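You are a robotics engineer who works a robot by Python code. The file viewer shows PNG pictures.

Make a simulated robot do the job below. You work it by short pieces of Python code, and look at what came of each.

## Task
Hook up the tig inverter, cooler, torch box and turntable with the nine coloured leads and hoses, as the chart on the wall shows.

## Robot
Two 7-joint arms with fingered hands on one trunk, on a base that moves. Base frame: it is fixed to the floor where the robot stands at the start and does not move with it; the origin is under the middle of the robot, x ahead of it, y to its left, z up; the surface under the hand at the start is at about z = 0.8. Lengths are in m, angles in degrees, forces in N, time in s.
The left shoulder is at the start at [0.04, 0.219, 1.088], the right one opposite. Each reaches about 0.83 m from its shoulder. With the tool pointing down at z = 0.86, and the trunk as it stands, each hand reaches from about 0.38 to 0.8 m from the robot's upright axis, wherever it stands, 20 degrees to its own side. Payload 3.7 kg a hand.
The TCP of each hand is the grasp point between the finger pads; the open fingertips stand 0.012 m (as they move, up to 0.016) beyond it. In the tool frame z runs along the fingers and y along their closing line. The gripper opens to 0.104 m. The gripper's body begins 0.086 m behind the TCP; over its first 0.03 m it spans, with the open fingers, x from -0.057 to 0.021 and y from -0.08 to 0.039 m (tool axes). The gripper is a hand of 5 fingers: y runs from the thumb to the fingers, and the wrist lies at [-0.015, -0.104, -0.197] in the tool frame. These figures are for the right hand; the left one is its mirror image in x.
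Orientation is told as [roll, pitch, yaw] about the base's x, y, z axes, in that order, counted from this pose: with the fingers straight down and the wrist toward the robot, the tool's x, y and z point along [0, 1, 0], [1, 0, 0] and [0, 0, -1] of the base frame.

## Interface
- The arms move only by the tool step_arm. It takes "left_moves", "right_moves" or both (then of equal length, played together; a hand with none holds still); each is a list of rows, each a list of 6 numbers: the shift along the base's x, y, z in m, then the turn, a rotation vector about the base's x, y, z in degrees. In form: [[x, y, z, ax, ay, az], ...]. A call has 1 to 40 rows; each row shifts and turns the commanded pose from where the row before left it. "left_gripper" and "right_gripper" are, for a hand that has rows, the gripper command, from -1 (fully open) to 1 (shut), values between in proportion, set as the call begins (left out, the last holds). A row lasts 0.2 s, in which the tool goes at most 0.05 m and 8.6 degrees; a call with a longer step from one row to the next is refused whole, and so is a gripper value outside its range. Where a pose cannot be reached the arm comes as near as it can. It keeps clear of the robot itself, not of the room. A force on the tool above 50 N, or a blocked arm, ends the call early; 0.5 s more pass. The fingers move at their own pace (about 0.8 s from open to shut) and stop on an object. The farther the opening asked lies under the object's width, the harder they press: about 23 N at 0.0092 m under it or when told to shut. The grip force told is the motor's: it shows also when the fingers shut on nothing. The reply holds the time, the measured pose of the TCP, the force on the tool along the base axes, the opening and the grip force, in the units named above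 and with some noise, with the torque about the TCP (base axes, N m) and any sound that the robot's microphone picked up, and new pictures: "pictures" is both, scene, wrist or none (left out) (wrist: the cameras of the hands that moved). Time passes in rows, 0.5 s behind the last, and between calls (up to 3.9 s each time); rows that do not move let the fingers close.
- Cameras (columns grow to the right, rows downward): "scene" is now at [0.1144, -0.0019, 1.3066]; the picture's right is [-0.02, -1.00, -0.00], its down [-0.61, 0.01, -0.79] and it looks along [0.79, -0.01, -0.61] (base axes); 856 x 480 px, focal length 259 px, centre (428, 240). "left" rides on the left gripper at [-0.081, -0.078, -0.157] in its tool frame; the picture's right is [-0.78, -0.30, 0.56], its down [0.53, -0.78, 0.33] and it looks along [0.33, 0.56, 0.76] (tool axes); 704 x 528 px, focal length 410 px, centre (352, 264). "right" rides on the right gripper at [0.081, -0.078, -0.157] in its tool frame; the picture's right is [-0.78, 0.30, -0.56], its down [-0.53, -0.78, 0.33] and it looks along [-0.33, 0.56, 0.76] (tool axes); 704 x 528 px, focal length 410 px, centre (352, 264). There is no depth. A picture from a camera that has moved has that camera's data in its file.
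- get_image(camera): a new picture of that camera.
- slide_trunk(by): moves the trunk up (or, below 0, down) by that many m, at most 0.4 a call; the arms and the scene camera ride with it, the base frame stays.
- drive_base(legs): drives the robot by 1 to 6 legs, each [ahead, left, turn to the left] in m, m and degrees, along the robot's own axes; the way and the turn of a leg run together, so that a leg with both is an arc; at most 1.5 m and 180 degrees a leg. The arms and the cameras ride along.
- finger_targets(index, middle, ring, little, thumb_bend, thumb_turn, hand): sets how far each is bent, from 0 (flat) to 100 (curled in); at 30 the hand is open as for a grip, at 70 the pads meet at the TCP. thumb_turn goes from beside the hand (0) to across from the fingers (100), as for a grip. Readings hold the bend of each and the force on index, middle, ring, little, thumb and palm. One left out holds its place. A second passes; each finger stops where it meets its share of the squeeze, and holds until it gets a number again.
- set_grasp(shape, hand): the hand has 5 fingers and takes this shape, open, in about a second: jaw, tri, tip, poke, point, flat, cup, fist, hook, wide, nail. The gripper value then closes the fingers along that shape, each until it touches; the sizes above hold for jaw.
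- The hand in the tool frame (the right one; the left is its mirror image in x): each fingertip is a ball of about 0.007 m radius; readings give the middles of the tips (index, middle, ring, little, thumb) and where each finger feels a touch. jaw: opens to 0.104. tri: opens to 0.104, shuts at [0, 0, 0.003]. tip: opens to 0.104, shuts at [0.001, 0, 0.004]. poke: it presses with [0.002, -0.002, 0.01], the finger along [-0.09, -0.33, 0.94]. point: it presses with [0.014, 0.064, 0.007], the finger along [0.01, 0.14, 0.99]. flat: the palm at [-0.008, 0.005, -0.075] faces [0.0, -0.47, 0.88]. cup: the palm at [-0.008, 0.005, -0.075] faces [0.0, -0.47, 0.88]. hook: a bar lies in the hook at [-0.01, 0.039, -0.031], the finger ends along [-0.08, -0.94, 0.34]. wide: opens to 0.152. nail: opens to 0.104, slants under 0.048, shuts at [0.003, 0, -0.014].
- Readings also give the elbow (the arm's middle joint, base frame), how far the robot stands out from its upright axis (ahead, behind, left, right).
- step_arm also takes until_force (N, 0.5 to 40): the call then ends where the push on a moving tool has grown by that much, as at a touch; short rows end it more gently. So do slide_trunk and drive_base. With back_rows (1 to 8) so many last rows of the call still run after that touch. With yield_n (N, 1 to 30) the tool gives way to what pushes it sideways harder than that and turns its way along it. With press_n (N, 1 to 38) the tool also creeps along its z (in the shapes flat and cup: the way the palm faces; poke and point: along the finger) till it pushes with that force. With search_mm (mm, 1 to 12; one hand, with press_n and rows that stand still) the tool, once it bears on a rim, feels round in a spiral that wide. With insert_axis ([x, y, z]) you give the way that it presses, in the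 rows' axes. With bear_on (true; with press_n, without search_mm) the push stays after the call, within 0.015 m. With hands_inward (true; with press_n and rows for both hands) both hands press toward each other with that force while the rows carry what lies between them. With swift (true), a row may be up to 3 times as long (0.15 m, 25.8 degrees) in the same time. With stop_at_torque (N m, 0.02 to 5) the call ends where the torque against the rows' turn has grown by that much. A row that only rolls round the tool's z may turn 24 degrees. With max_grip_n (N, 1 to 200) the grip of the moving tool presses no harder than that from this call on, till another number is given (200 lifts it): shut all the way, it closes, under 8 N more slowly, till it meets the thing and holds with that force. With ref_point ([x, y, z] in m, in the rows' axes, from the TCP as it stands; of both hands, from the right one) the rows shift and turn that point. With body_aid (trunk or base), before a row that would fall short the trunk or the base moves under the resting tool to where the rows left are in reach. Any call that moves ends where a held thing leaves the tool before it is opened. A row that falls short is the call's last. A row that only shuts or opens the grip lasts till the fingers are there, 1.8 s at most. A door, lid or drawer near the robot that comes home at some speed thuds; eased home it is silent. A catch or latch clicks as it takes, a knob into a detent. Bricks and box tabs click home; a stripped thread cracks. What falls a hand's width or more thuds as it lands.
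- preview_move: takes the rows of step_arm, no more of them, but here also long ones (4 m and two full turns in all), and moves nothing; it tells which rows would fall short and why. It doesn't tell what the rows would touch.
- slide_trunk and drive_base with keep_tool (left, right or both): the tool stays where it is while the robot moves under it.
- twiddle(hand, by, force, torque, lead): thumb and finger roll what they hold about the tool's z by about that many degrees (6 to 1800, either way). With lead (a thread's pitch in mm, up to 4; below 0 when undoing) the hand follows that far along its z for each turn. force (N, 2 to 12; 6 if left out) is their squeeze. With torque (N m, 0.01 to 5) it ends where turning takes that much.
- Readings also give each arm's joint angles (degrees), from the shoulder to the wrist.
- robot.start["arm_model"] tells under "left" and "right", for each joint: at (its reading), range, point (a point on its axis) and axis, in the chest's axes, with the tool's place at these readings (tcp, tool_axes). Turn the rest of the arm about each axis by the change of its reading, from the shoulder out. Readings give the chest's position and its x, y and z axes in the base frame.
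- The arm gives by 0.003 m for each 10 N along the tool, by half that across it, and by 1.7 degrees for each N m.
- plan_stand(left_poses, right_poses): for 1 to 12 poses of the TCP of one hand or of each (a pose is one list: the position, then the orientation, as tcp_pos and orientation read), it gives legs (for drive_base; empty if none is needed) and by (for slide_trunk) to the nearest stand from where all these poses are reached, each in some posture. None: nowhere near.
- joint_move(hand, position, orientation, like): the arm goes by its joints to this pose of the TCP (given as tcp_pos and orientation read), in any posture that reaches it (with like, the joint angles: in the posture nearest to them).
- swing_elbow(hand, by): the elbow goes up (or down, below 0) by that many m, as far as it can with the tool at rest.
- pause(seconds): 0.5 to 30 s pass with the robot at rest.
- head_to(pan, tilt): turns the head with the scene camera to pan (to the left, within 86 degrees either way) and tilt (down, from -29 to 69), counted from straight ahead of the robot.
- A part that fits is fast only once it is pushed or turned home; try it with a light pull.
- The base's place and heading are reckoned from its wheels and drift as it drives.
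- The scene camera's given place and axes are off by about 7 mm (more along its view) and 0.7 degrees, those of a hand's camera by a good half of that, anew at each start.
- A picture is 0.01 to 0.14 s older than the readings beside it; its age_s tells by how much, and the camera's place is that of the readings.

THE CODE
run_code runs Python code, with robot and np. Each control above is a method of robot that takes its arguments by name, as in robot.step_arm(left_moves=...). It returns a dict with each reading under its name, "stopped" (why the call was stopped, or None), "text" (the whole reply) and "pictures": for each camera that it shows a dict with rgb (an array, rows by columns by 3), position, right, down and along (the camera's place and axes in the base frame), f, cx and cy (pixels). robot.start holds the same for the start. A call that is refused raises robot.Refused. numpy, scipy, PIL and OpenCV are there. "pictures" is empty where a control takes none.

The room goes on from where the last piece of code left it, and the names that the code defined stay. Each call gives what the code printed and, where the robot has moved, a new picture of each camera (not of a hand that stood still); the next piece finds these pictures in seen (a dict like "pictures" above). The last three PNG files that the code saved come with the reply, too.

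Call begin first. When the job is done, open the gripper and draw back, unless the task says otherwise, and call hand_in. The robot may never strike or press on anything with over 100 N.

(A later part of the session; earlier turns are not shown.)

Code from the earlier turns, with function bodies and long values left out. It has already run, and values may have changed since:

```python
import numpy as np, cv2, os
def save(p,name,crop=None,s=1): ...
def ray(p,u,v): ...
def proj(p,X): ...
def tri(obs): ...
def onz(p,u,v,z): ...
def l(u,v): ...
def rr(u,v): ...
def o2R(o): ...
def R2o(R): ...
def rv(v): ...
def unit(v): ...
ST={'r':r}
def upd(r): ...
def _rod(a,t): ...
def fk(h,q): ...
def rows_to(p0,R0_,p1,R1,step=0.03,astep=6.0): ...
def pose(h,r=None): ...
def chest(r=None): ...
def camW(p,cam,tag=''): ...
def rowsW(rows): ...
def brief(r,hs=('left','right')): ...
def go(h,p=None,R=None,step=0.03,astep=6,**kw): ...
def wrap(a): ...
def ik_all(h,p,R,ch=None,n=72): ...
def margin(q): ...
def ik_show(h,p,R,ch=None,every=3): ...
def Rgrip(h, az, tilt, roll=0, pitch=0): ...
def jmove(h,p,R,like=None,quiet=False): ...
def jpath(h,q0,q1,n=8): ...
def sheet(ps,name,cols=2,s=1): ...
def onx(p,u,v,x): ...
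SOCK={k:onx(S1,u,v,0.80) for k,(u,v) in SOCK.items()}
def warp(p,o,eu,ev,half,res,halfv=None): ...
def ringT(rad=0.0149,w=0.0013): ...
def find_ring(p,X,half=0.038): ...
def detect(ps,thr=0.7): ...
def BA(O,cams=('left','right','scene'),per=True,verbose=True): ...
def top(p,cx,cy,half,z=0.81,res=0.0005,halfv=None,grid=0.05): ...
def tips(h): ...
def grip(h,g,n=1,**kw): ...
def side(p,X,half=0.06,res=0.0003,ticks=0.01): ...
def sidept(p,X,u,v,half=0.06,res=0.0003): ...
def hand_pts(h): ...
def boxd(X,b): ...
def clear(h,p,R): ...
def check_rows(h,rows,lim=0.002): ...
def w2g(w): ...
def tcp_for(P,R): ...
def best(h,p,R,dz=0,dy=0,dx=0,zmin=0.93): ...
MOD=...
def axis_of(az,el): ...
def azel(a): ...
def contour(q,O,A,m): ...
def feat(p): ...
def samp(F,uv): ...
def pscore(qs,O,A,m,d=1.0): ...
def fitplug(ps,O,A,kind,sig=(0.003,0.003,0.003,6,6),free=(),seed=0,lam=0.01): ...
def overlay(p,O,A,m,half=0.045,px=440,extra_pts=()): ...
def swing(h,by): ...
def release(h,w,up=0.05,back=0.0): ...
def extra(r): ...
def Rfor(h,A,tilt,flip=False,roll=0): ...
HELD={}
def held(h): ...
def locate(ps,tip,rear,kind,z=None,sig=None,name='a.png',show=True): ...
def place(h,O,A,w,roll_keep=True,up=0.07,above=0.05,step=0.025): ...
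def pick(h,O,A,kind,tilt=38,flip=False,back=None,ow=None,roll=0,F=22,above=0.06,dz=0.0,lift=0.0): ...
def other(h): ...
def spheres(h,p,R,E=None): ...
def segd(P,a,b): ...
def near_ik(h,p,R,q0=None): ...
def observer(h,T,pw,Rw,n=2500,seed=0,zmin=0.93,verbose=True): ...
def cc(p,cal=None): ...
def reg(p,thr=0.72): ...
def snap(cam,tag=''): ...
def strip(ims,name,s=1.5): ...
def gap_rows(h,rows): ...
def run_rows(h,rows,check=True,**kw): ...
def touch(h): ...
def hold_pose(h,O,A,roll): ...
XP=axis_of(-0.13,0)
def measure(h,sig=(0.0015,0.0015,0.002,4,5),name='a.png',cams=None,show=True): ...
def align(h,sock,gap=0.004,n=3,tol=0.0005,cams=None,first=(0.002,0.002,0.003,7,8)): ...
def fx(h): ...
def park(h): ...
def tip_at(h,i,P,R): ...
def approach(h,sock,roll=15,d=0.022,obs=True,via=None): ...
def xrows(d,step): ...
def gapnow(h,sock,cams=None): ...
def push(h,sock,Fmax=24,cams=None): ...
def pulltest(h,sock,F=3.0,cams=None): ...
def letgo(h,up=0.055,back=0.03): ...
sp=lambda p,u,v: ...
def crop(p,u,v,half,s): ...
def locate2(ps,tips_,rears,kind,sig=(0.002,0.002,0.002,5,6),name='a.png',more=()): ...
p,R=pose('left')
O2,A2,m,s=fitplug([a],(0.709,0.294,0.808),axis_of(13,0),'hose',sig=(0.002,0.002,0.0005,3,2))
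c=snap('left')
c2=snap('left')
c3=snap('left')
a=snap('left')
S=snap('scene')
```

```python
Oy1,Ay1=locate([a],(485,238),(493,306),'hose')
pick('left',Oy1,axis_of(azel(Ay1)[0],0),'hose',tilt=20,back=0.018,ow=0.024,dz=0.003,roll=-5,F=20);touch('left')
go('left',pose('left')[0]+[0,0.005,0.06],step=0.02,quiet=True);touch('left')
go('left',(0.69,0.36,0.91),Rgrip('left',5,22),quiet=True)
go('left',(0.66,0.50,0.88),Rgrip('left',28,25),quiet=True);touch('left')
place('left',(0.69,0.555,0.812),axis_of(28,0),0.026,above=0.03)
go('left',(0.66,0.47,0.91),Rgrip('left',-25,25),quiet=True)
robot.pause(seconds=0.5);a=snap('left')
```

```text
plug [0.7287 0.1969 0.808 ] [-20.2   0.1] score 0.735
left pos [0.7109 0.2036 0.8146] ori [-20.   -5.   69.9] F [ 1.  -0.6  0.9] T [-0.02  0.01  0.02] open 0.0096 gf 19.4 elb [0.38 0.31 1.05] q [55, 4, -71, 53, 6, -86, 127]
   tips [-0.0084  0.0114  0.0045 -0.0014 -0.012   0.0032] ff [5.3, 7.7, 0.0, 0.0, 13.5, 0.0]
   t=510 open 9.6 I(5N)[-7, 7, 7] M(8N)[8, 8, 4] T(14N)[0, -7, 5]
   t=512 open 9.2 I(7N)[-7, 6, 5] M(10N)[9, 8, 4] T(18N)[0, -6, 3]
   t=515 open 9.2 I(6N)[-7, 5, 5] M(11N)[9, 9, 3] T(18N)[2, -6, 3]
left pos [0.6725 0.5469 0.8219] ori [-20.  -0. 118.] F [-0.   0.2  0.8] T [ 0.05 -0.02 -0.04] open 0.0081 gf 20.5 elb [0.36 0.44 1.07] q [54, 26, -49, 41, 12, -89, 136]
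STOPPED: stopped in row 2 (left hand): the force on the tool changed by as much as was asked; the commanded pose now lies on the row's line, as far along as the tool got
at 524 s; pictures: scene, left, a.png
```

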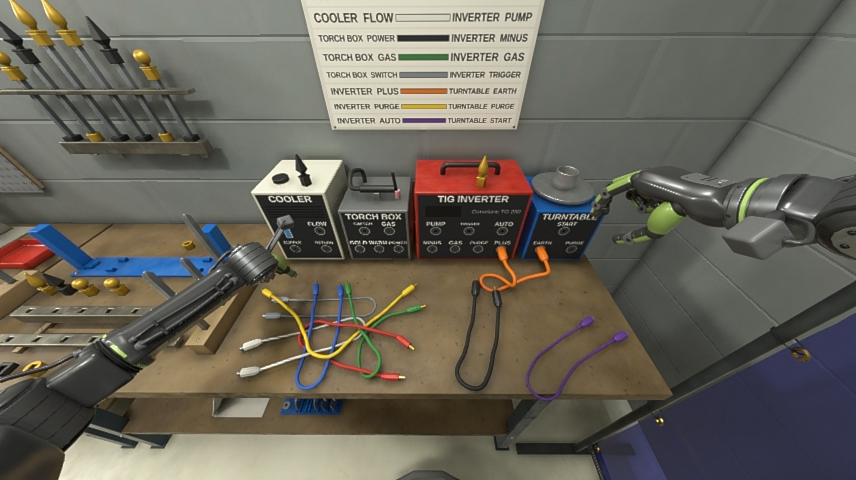

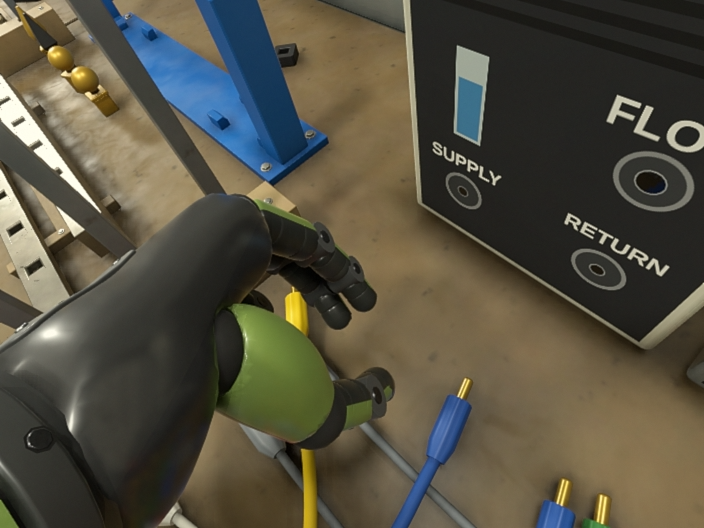

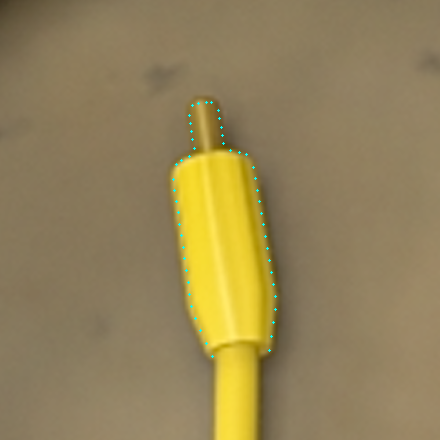

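```python
def hand_pts(h):
    s=1 if h=='right' else -1
    P=[('cam',(0.0856,-0.0858,-0.1676),0.023),('wrist',(-0.015,-0.104,-0.197),0.065),('cuff',(-0.015,-0.06,-0.138),0.045),
       ('palm',(0.004,0.02,-0.078),0.02),('palm',(-0.04,0.02,-0.082),0.018),('palm',(-0.036,-0.02,-0.11),0.022),('thenar',(0.004,-0.042,-0.075),0.02),('thenar',(0.004,-0.042,-0.05),0.016),
       ('curl',(-0.028,0.025,-0.032),0.009),('curl',(-0.044,0.025,-0.04),0.009),('curl',(-0.028,0.002,-0.032),0.008),('index',(0.004,0.035,-0.03),0.009)]
    return [(n,np.array(p)*[s,1,1],r_) for n,p,r_ in P]
Ob,Ab=locate([a],(467,380),(435,460),'hose')
pick('left',Ob,axis_of(azel(Ab)[0],0),'hose',tilt=29,back=0.0205,ow=0.023,dz=0.0038,roll=-9,F=30);touch('left')
go('left',pose('left')[0]+[0.005,0.005,0.045],step=0.015,quiet=True);touch('left')
approach('left','SUPPLY',roll=10)
```

```text
plug [0.6935 0.4312 0.808 ] [17.5  0.1] score 0.726
left pos [0.6732 0.4248 0.8148] ori [-29.1  -8.6 107.6] F [1.4 0.7 0.9] T [ 0.01  0.02 -0.02] open 0.0091 gf 23.2 elb [0.35 0.4  1.02] q [46, 19, -55, 57, -4, -98, 144]
   tips [-0.0099  0.0079  0.0041 -0.0004 -0.0157  0.0031] ff [1.9, 2.4, 0.1, 0.1, 4.6, 0.0]
   t=530 open 9.1 I(2N)[-7, 3, 7] M(2N)[8, 6, 3] T(5N)[0, -10, 5]
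   t=531 open 5.3 
   clearance when home [(np.float64(0.0032), 'cam', 'cooler'), (np.float64(0.0217), 'index', 'cooler')]
left pos [0.6776 0.4289 0.8602] ori [-29.   -8.8 107.5] F [ 0.1 -0.1  0.1] T [-0.03 -0.02  0.  ] open 0.0 gf 22.8 elb [0.35 0.41 1.04] q [49, 22, -54, 64, -2, -104, 141]
STOPPED: stopped in row 1 (left hand): the held thing left the tool; the commanded pose is now the measured one
Traceback (most recent call last):
  File "code58", line 5, in approach
    go(h,p,R,step=0.02,astep=5);touch(h)
    ~~^^^^^^^^^^^^^^^^^^^^^^^^^
  File "code10", line 42, in go
    return run_rows(h,rows_to(p0,Rc,p,R,step,astep),**kw)
  File "code45", line 12, in run_rows
    return _run_rows(h,rows,check=check,**kw)
  File "code10", line 34, in run_rows
    if r.get('stopped') and 'until_force' not in kw and 'press_n' not in kw and 'stop_at_torque' not in kw: raise RuntimeError(r['stopped'])
                                                                                                            ^^^^^^^^^^^^^^^^^^^^^^^^^^^^^^^^
RuntimeError: stopped in row 1 (left hand): the held thing left the tool; the commanded pose is now the measured one
at 532 s; pictures: scene, left, a.png
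```

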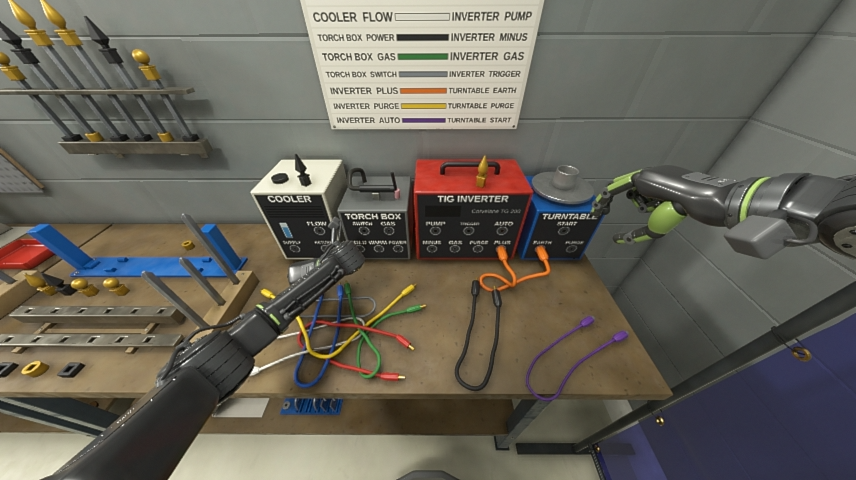

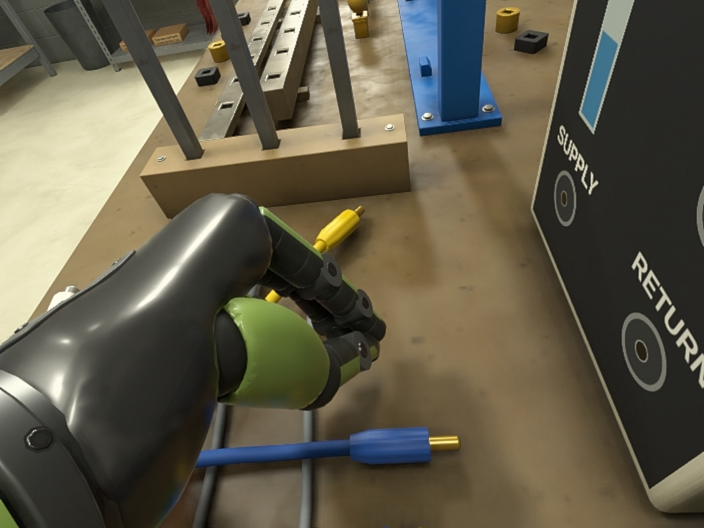

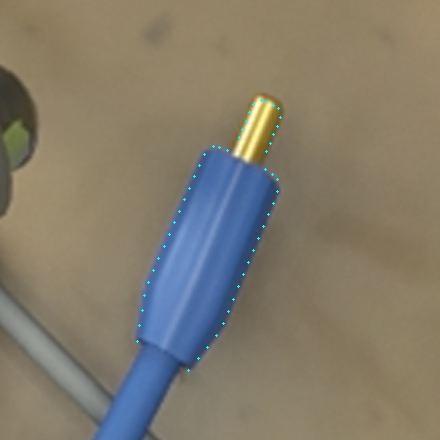

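```python
def set_observer(h,sock,tilt=35,roll=10):
    o=other(h);R=Rgrip(h,0,tilt,roll=roll*(1 if h=='right' else -1));p=SOCK[sock]-0.045*XP
    po,Ro=observer(o,SOCK[sock]-0.02*XP,p,R);pc,Rc=pose(o);s=1 if o=='left' else -1
    return o,po,Ro,s
def to_observer(o,po,Ro,s):
    pc,Rc=pose(o)
    if np.linalg.norm(po-pc)>0.12: go(o,po+[-0.05,0.08*s,0.06],Ro,quiet=True)
    go(o,po,Ro)
upd(robot.set_grasp(shape='tip',hand='left'));grip('left',w2g(0.024),quiet=True)
go('left',(0.66,0.47,0.90),Rgrip('left',-10,30),quiet=True)
OB=set_observer('left','SUPPLY')
robot.pause(seconds=0.5);a=snap('left')
Ob,Ab,m,s=fitplug([a],Ob,Ab,'hose',sig=(0.006,0.006,0.0003,8,1),lam=0.004);print(Ob,azel(Ab),s);save(overlay(a,Ob,Ab,m),'a.png')
C,Rr=spheres('left',tcp_for(Ob-0.018*Ab,Rfor('left',Ab,35)),Rfor('left',Ab,35));C2,R2=spheres('right',OB[1],OB[2]);print('gap at pick',(np.linalg.norm(C[:,None]-C2[None],axis=2)-Rr[:,None]-R2[None]).min())
```

```text
observer [0.711  0.2623 0.9453] [-30. -48.  82.] dist 0.43 angle 58 gap 0.11 margin 20
[0.6844 0.4161 0.808 ] (np.float64(13.632927808956099), np.float64(0.04399951474729164)) 0.229
gap at pick 0.029845177734463813
at 537 s; pictures: scene, left, a.png
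```

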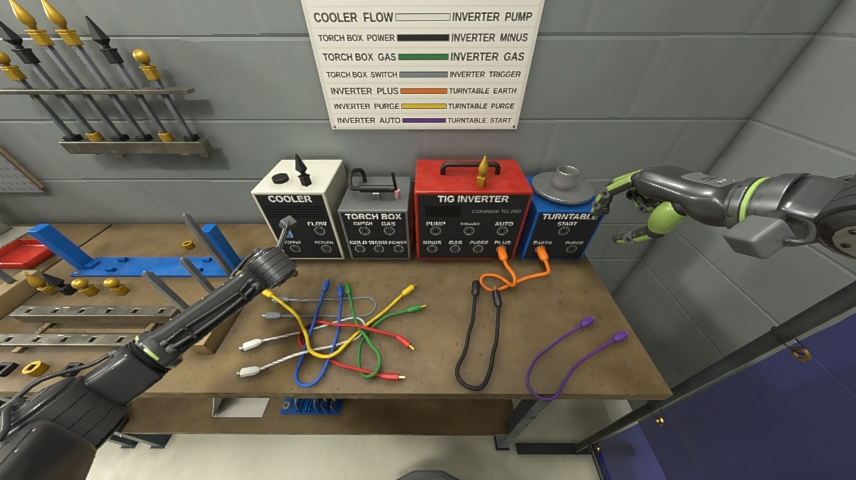

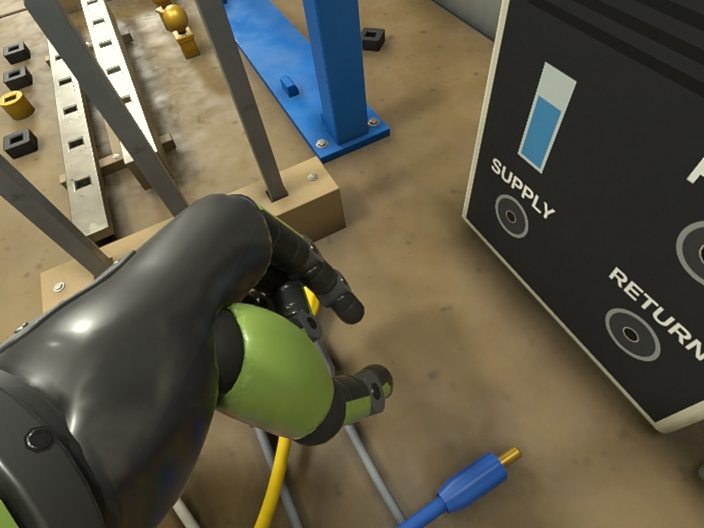

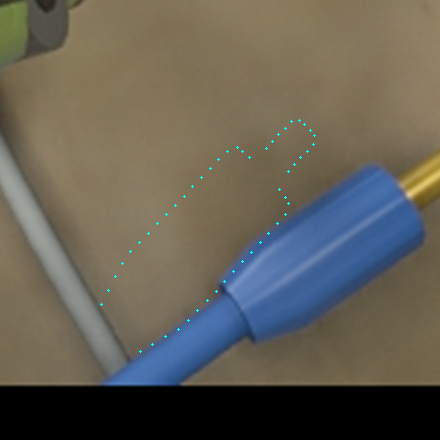

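```python
Ob,Ab=locate([a],(519,452),(443,502),'hose')
upd(robot.set_grasp(shape='tip',hand='right'));grip('right',w2g(0.028),quiet=True)
go('right',OB[1]+[-0.06,-0.14,0.05],OB[2])
pick('left',Ob,axis_of(azel(Ab)[0],0),'hose',tilt=34,back=0.019,ow=0.024,dz=0.0003,F=30);touch('left')
go('left',pose('left')[0]+[0.005,0.005,0.045],step=0.015,quiet=True);touch('left')
assert ST['r']['left_opening']>0.006
approach('left','SUPPLY',roll=10,obs=False);go('right',OB[1],OB[2])
align('left','SUPPLY',n=2);touch('left')
```

```text
plug [0.7066 0.3993 0.808 ] [1.9 0. ] score 0.688
right pos [0.6514 0.1243 0.9949] ori [-30.5 -47.9  82.7] F [ 0.1 -0.7 -0.4] T [-0.01 -0.03  0.  ] open 0.0256 gf 0.0 elb [ 0.35 -0.29  1.08] q [58, 34, -79, 89, 31, 8, 13]
left pos [0.6865 0.3977 0.8119] ori [-34.1   0.   91.7] F [-0.4 -0.3  0.8] T [-0.01  0.02  0.01] open 0.013 gf 15.0 elb [0.31 0.44 1.01] q [40, 27, -53, 73, -2, -85, 142]
   tips [-0.001   0.0117  0.003  -0.0007 -0.0129  0.0031] ff [15.6, 0.0, 0.0, 0.1, 16.7, 0.1]
   t=548 open 13.0 I(16N)[-1, 7, 3] T(17N)[-1, -8, 2]
   t=549 open 10.2 I(9N)[-1, 8, 4] T(9N)[-1, -8, 2]
   clearance when home [(np.float64(0.0191), 'cam', 'cooler'), (np.float64(0.0229), 'index', 'cooler')]
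left pos [0.743  0.5167 0.8635] ori [-34.1   9.7  89.7] F [-0.4 -0.4 -0.8] T [0.02 0.   0.  ] open 0.0121 gf 10.3 elb [0.32 0.48 1.06] q [49, 35, -44, 60, 16, -68, 123]
   t=552 open 12.1 I(10N)[-1, 8, 4] T(9N)[-1, -7, 3]
right pos [0.7109 0.262  0.9469] ori [-30.1 -48.3  82. ] F [ 0.2 -0.7 -0.4] T [ 0.01 -0.04 -0.06] open 0.0256 gf 0.1 elb [ 0.39 -0.13  1.07] q [60, 4, -82, 51, 28, 17, 14]
   tip err mm [17.4 -3.2 -9.7] az,el [ 5.1 16.5] score 0.615
Traceback (most recent call last):
  File "code79", line 9, in <module>
    align('left','SUPPLY',n=2);touch('left')
    ~~~~~^^^^^^^^^^^^^^^^^^^^^
  File "code50", line 18, in align
    run_rows(h,[list((p2-p)/k)+list(w/k)]*k+[[0]*6],quiet=True)
    ~~~~~~~~^^^^^^^^^^^^^^^^^^^^^^^^^^^^^^^^^^^^^^^^^^^^^^^^^^^
  File "code45", line 10, in run_rows
    check_rows(h,rows)
    ~~~~~~~~~~^^^^^^^^
  File "code23", line 21, in check_rows
    if worst[0]<lim: raise RuntimeError('clearance %s'%(worst,))
                     ^^^^^^^^^^^^^^^^^^^^^^^^^^^^^^^^^^^^^^^^^^^
RuntimeError: clearance (np.float64(-0.0164), 'cam', 'cooler')
at 554 s; pictures: scene, right, left, a.png
```

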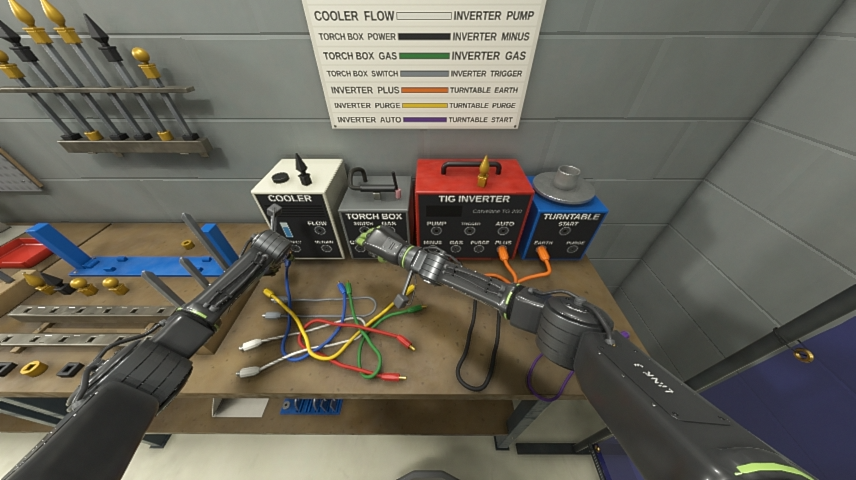

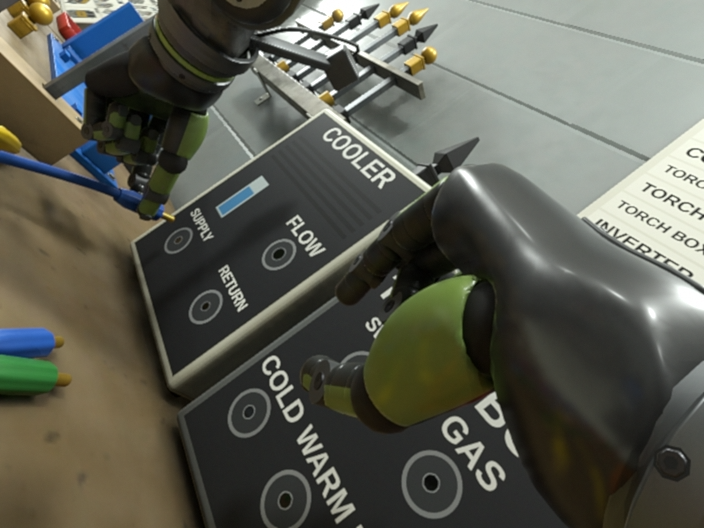

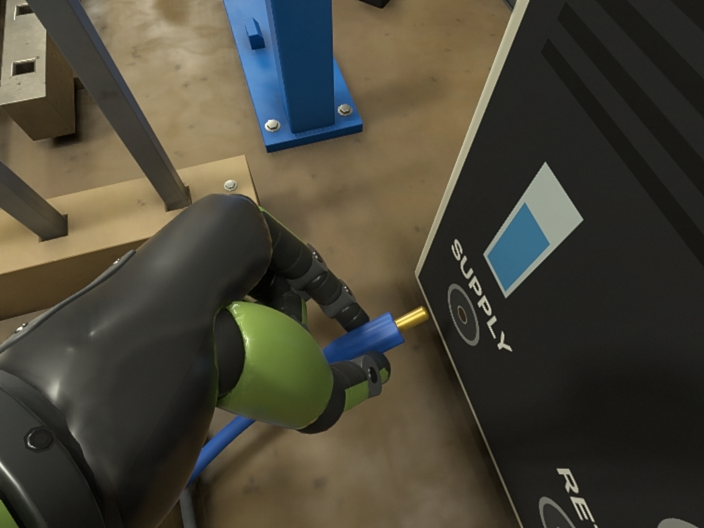

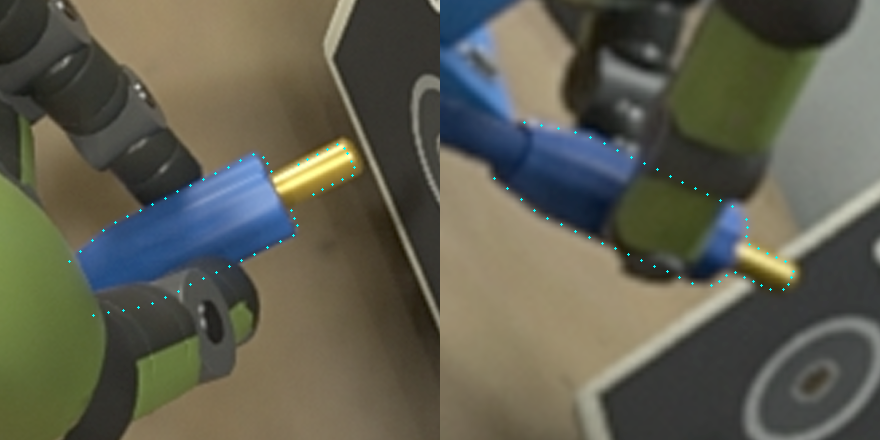

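```python
go('right',OB[1]+[-0.03,-0.06,0.03],OB[2],quiet=True)
R=Rgrip('left',3,30)
go('left',(0.735,0.517,0.83),R,step=0.015,quiet=True);go('left',(0.735,0.517,0.812),R,step=0.006,until_force=3)
grip('left',w2g(0.026),quiet=True)
go('left',pose('left')[0]+[-0.025,0.0,0.045],R,step=0.015,quiet=True)
robot.pause(seconds=0.5);a=snap('left');b=snap('right')
Ob,Ab,m,s=fitplug([a],(0.755,0.518,0.808),axis_of(5,0),'hose',sig=(0.006,0.006,0.0003,8,1),lam=0.004);print(Ob,azel(Ab),s);save(overlay(a,Ob,Ab,m),'a.png')
```

```text
left pos [0.7359 0.5175 0.8123] ori [-30.1  -0.1  93.1] F [0.1 0.8 0.8] T [-0.    0.01  0.03] open 0.012 gf 10.9 elb [0.34 0.44 1.05] q [49, 28, -49, 48, 4, -68, 128]
Traceback (most recent call last):
  File "code80", line 6, in <module>
    go('left',pose('left')[0]+[-0.025,0.0,0.045],R,step=0.015,quiet=True)
    ~~^^^^^^^^^^^^^^^^^^^^^^^^^^^^^^^^^^^^^^^^^^^^^^^^^^^^^^^^^^^^^^^^^^^
  File "code10", line 42, in go
    return run_rows(h,rows_to(p0,Rc,p,R,step,astep),**kw)
  File "code45", line 12, in run_rows
    return _run_rows(h,rows,check=check,**kw)
  File "code10", line 34, in run_rows
    if r.get('stopped') and 'until_force' not in kw and 'press_n' not in kw and 'stop_at_torque' not in kw: raise RuntimeError(r['stopped'])
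                                                                                                            ^^^^^^^^^^^^^^^^^^^^^^^^^^^^^^^^
RuntimeError: stopped in row 2 (left hand): the held thing left the tool; the commanded pose is now the measured one
at 565 s; pictures: scene, right, left
```

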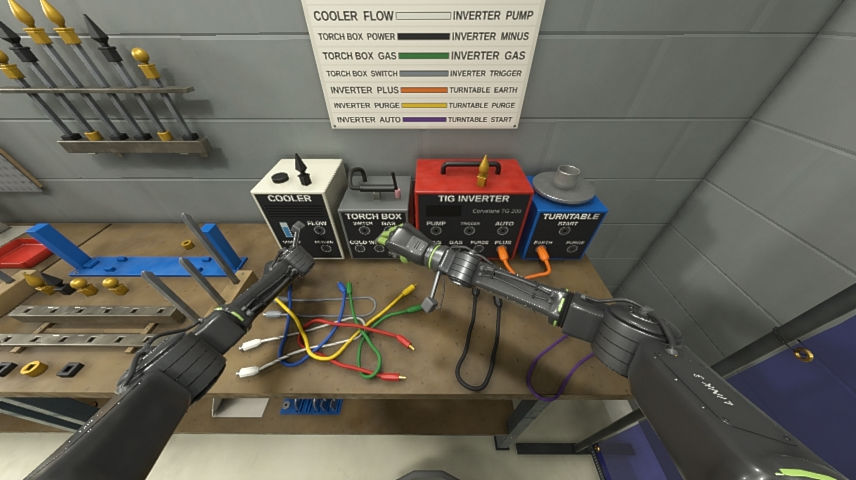

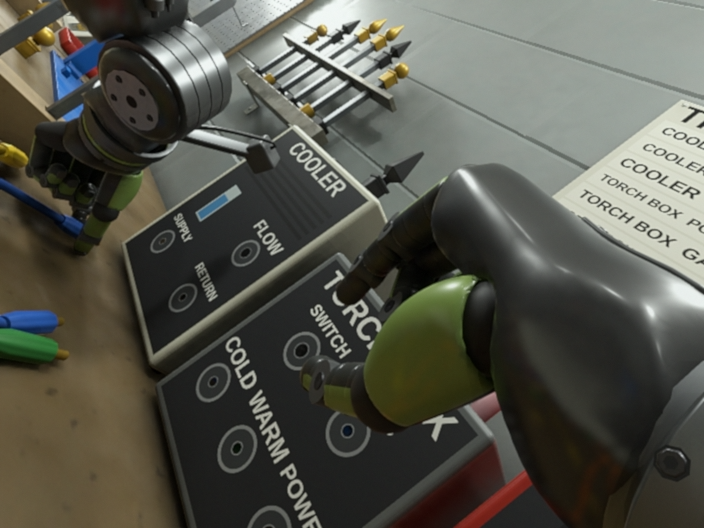

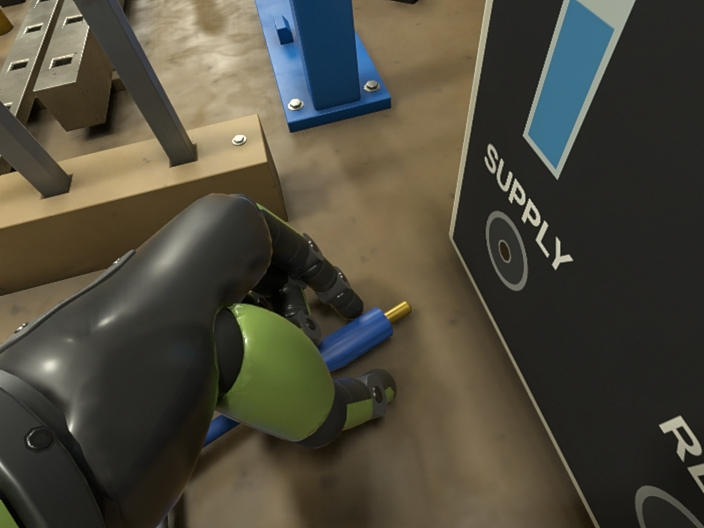

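```python
a=snap('left')
Ob,Ab=locate([a],(409,306),(316,359),'hose');Ob[2]=0.808
pick('left',Ob,axis_of(azel(Ab)[0],0),'hose',tilt=40,back=0.018,ow=0.024,dz=-0.0007,F=30,above=0.025);touch('left')
go('left',pose('left')[0]+[0.0,0.0,0.03],step=0.015,quiet=True);touch('left')
assert ST['r']['left_opening']>0.006
approach('left','SUPPLY',roll=10,obs=False,d=0.012);go('right',OB[1],OB[2],quiet=True)
align('left','SUPPLY',n=2);touch('left')
```

```text
plug [0.7497 0.5267 0.808 ] [17.6  0. ] score 0.653
touch on the way down [-0.     -0.0022  0.0026]
left pos [0.73   0.5214 0.8121] ori [-39.6   0.  107.5] F [-0.5 -0.4  1.7] T [-0.05 -0.   -0.01] open 0.0095 gf 11.1 elb [0.35 0.42 1.04] q [49, 23, -50, 44, -4, -73, 148]
   tips [-0.0005  0.0109  0.0043 -0.0012 -0.014   0.0029] ff [15.2, 0.0, 0.0, 0.1, 16.5, 0.1]
   t=570 open 9.5 I(15N)[-2, 7, 4] T(16N)[-1, -8, 4]
   t=571 open 7.8 I(10N)[-1, 7, 3] T(10N)[0, -8, 3]
   clearance when home [(np.float64(0.0257), 'index', 'cooler'), (np.float64(0.0317), 'thenar', 'cooler')]
left pos [0.7504 0.5195 0.8631] ori [-39.7  10.2  89.8] F [ 0.2  0.1 -1.1] T [-0.01 -0.    0.  ] open 0.0078 gf 10.1 elb [0.32 0.49 1.05] q [46, 35, -43, 60, 12, -64, 128]
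   t=572 open 7.8 I(10N)[0, 7, 4] T(10N)[0, -8, 4]
   tip err mm [ 9.6 -3.1 -8.4] az,el [ 1.2 13.2] score 0.614
   tip err mm [ 1.  -1.8 -5.4] az,el [2.6 9.3] score 0.516
Traceback (most recent call last):
  File "code81", line 8, in <module>
    align('left','SUPPLY',n=2);touch('left')
    ~~~~~^^^^^^^^^^^^^^^^^^^^^
  File "code50", line 18, in align
    run_rows(h,[list((p2-p)/k)+list(w/k)]*k+[[0]*6],quiet=True)
    ~~~~~~~~^^^^^^^^^^^^^^^^^^^^^^^^^^^^^^^^^^^^^^^^^^^^^^^^^^^
  File "code45", line 10, in run_rows
    check_rows(h,rows)
    ~~~~~~~~~~^^^^^^^^
  File "code23", line 21, in check_rows
    if worst[0]<lim: raise RuntimeError('clearance %s'%(worst,))
                     ^^^^^^^^^^^^^^^^^^^^^^^^^^^^^^^^^^^^^^^^^^^
RuntimeError: clearance (np.float64(-0.0201), 'cam', 'cooler')
at 578 s; pictures: scene, right, left, a.png
```

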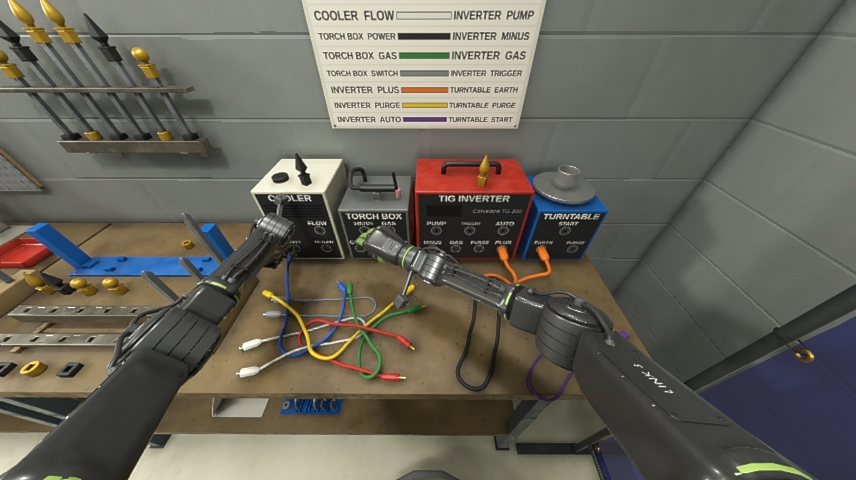

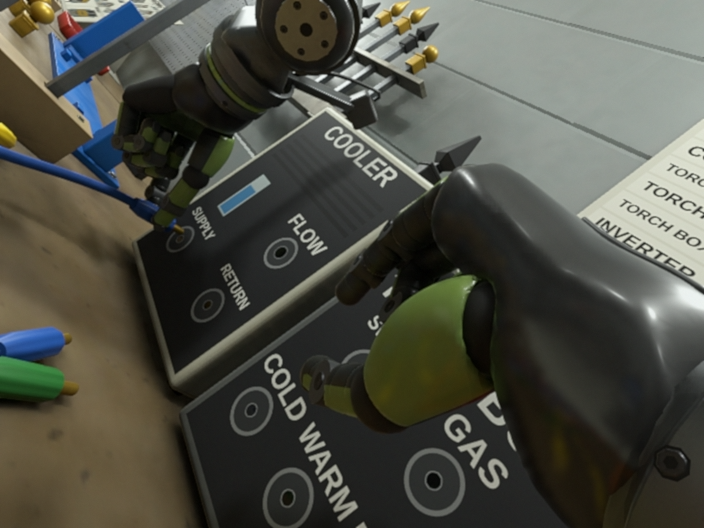

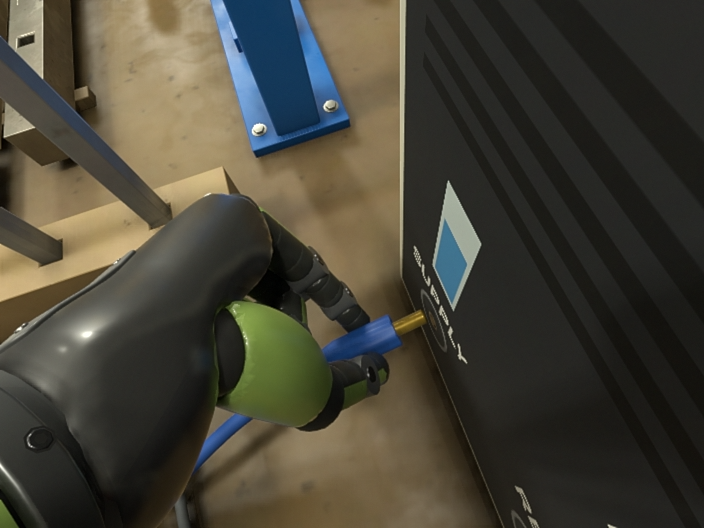

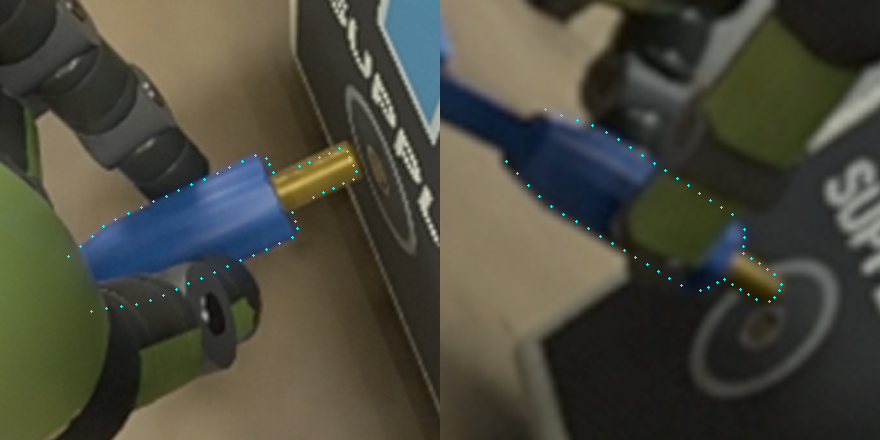

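```python
def regrip_rot(h,Rn,point):
    "turn the hand to Rn about a point, keeping the plug's world pose as the estimate"
    O,A=held(h);p,R=pose(h);go(h,point+Rn@R.T@(p-point),Rn,astep=4,quiet=True);p,R=pose(h);HELD[h].update(O=R.T@(O-p),A=R.T@A)
def pinch_pt(h):
    p,R=pose(h);f=np.array(ST['r'][h+'_fingertips']);return p+R@(f[0]+f[4])/2
def centre_tip(h,sock,gap=0.002,n=3,tol=0.0005,sig=(0.002,0.002,0.003,5,8)):
    Lp=MOD[HELD[h]['kind']]['Lp']
    for i in range(n+1):
        O,A,s=measure(h,sig=sig if i==0 else(0.001,0.001,0.0015,3,4));e=SOCK[sock]-gap*A-(O+Lp*A)
        print('   tip err mm',(e*1000).round(1),'az,el',np.round(azel(A),1),'score',s)
        if i==n or(np.hypot(e[1],e[2])<tol and abs(e[0])<0.0015):break
        run_rows(h,[list(e)+[0,0,0],[0]*6],quiet=True)
    return O,A
run_rows('left',xrows(-0.004,0.004),quiet=True,check=False)
regrip_rot('left',Rgrip('left',-4,42,roll=-10),pinch_pt('left'))
regrip_rot('left',Rgrip('left',-4,34,roll=-10),pinch_pt('left'))
O,A=centre_tip('left','SUPPLY',gap=0.003);touch('left')
```

```text
tip err mm [  6.7   0.3 -11.6] az,el [-0.6 18.7] score 0.615
   tip err mm [ 0.9 -0.7  0.5] az,el [-0.7 18.7] score 0.61
   tip err mm [ 0.1  1.1 -1. ] az,el [-0.3 20.5] score 0.587
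   tip err mm [ 0.9  1.5 -0.9] az,el [-0.2 22.1] score 0.581
   t=585 open 7.8 I(10N)[-1, 7, 3] T(11N)[0, -8, 3]
at 585 s; pictures: scene, left, a.png
```

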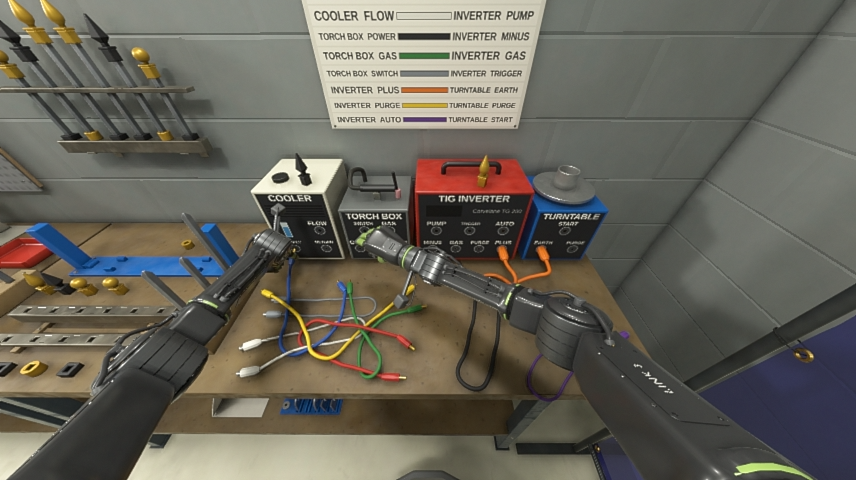

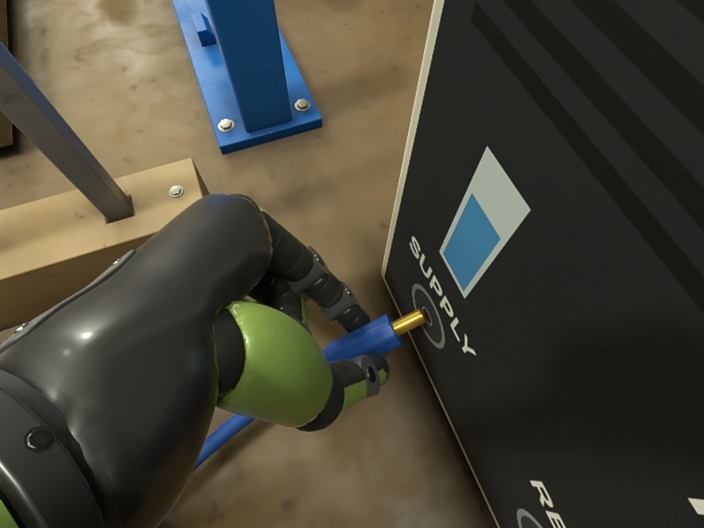

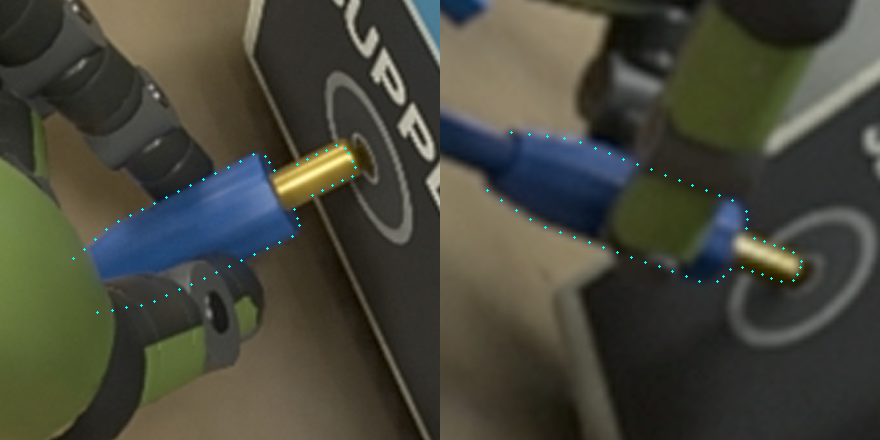

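```python
O,A=held('left');e=SOCK['SUPPLY']-0.002*A-(O+0.014*A)
run_rows('left',[list(e)+[0,0,0],[0]*6],quiet=True)
O,A,s=measure('left',sig=(0.001,0.001,0.0015,3,4));print(((SOCK['SUPPLY']-(O+0.014*A))*1000).round(1),azel(A))
run_rows('left',[list(0.0012*unit(A+XP))+[0,0,0]]*8,until_force=3,check=False)
O,A,s=measure('left',sig=(0.0015,0.001,0.0015,3,5));print(((SOCK['SUPPLY']-(O+0.014*A))*1000).round(1),azel(A));touch('left')
```

```text
[ 2.7  0.1 -0.5] (np.float64(-1.4294363998612758), np.float64(23.77743648707704))
left pos [0.7666 0.5196 0.851 ] ori [-33.8  10.   85.9] F [ 0.7 -0.1 -0.1] T [ 0.   -0.02  0.02] open 0.0067 gf 19.7 elb [0.34 0.46 1.06] q [52, 32, -44, 48, 17, -60, 117]
STOPPED: stopped in row 3 (left hand): the force on the tool changed by as much as was asked; the commanded pose now lies on the row's line, as far along as the tool got
[ 2.2  1.6 -2. ] (np.float64(-6.106643874665991), np.float64(26.92445546423745))
   t=588 open 6.7 I(19N)[-1, 8, 4] T(20N)[1, -8, 3]
at 588 s; pictures: scene, a.png
```

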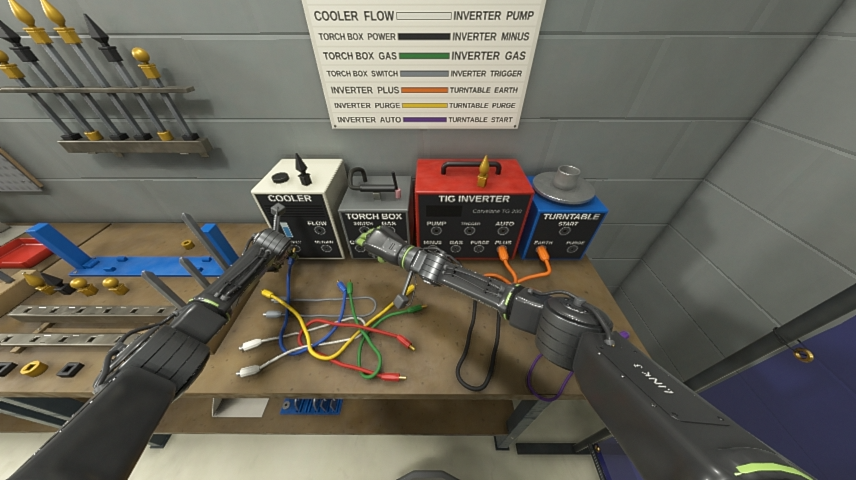

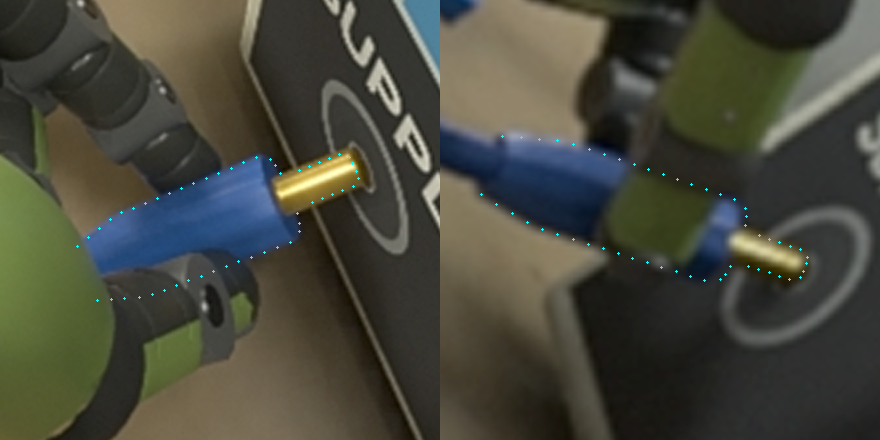

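```python
run_rows('left',[[-0.001,0.001,-0.0025,0,0,0],[0]*6],quiet=True,check=False)
def tipnow(h,sock,sig=(0.0015,0.0012,0.0015,4,6)):
    O,A,s=measure(h,sig=sig);print('   sock-tip mm',((SOCK[sock]-(O+MOD[HELD[h]['kind']]['Lp']*A))*1000).round(1),np.round(azel(A),1),s);return O,A
O,A=tipnow('left','SUPPLY')
r=run_rows('left',[[0]*6]*4+[[0,-0.0004,0.0015,0,0,0]]*5,press_n=3,insert_axis=XP,check=False);touch('left')
HELD['left']['A']=pose('left')[1].T@axis_of(-3,14);HELD['left']['O']=pose('left')[1].T@(pinch_pt('left')+0.018*axis_of(-3,14)-pose('left')[0])
O,A=tipnow('left','SUPPLY',sig=(0.003,0.002,0.003,5,10))
```

```text
sock-tip mm [ 3.1 -1.5  0.2] [-1.5 27.5] 0.583
left pos [0.7655 0.5198 0.8551] ori [-33.8  10.   85.9] F [-2.  -0.2 -0.1] T [ 0.    0.   -0.01] open 0.0064 gf 22.9 elb [0.34 0.46 1.07] q [52, 32, -44, 49, 17, -61, 117]
   t=592 open 6.4 I(22N)[-1, 7, 4] T(22N)[-2, -8, 3]
   sock-tip mm [ 3.  -2.5 -7.4] [ 3.1 27.3] 0.581
at 592 s; pictures: scene, left, a.png
```

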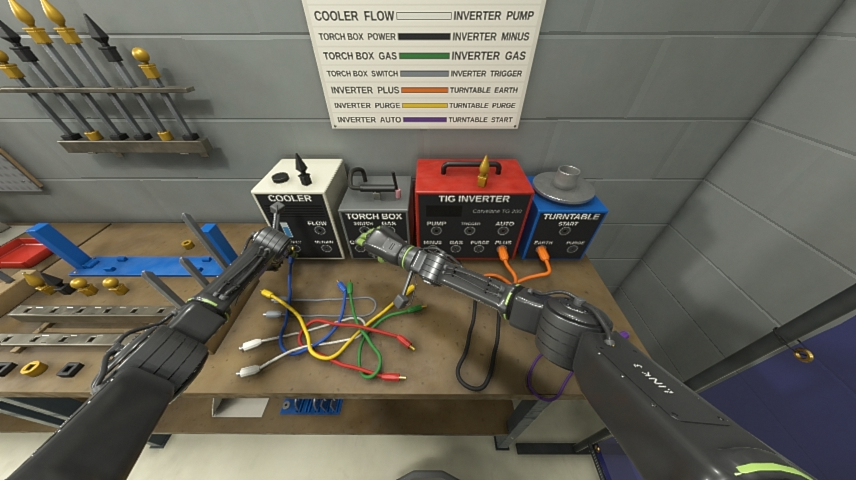

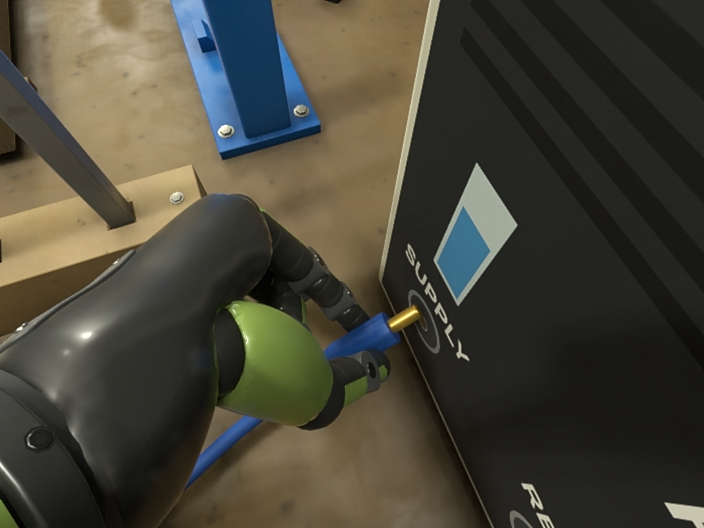

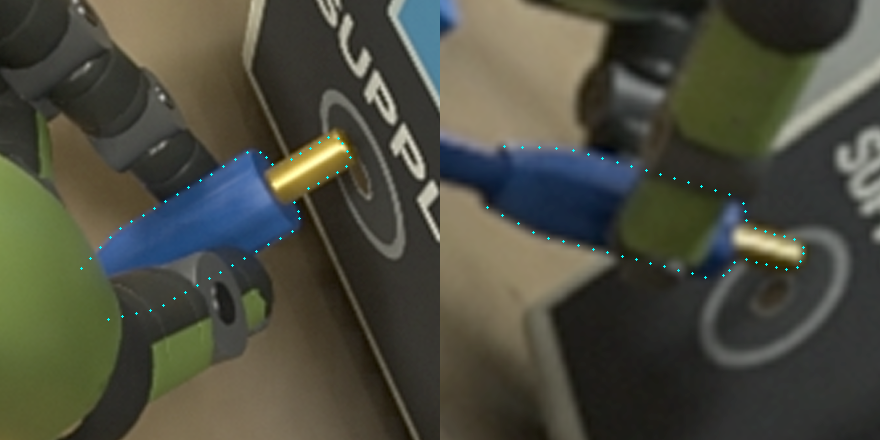

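```python
run_rows('left',xrows(-0.02,0.01),quiet=True,check=False)
go('right',OB[1]+[-0.03,-0.06,0.03],OB[2],quiet=True)
R=Rgrip('left',3,22)
go('left',(0.715,0.517,0.835),R,step=0.015,quiet=True);go('left',(0.715,0.517,0.8125),R,step=0.006,until_force=3,quiet=True)
grip('left',w2g(0.032),quiet=True)
def goq(h,p,R=None,**kw):
    "a move that may report a released thing leaving the hand"
    for i in range(2):
        try: return go(h,p,R,**kw)
        except RuntimeError as e:
            if 'left the tool' not in str(e) or i: raise
goq('left',pose('left')[0]+[-0.02,0.0,0.05],R,step=0.015,quiet=True)
upd(robot.set_grasp(shape='tri',hand='left'));grip('left',w2g(0.024),quiet=True)
robot.pause(seconds=0.5);a=snap('left')
```

```text
at 603 s; pictures: scene, right, left
```

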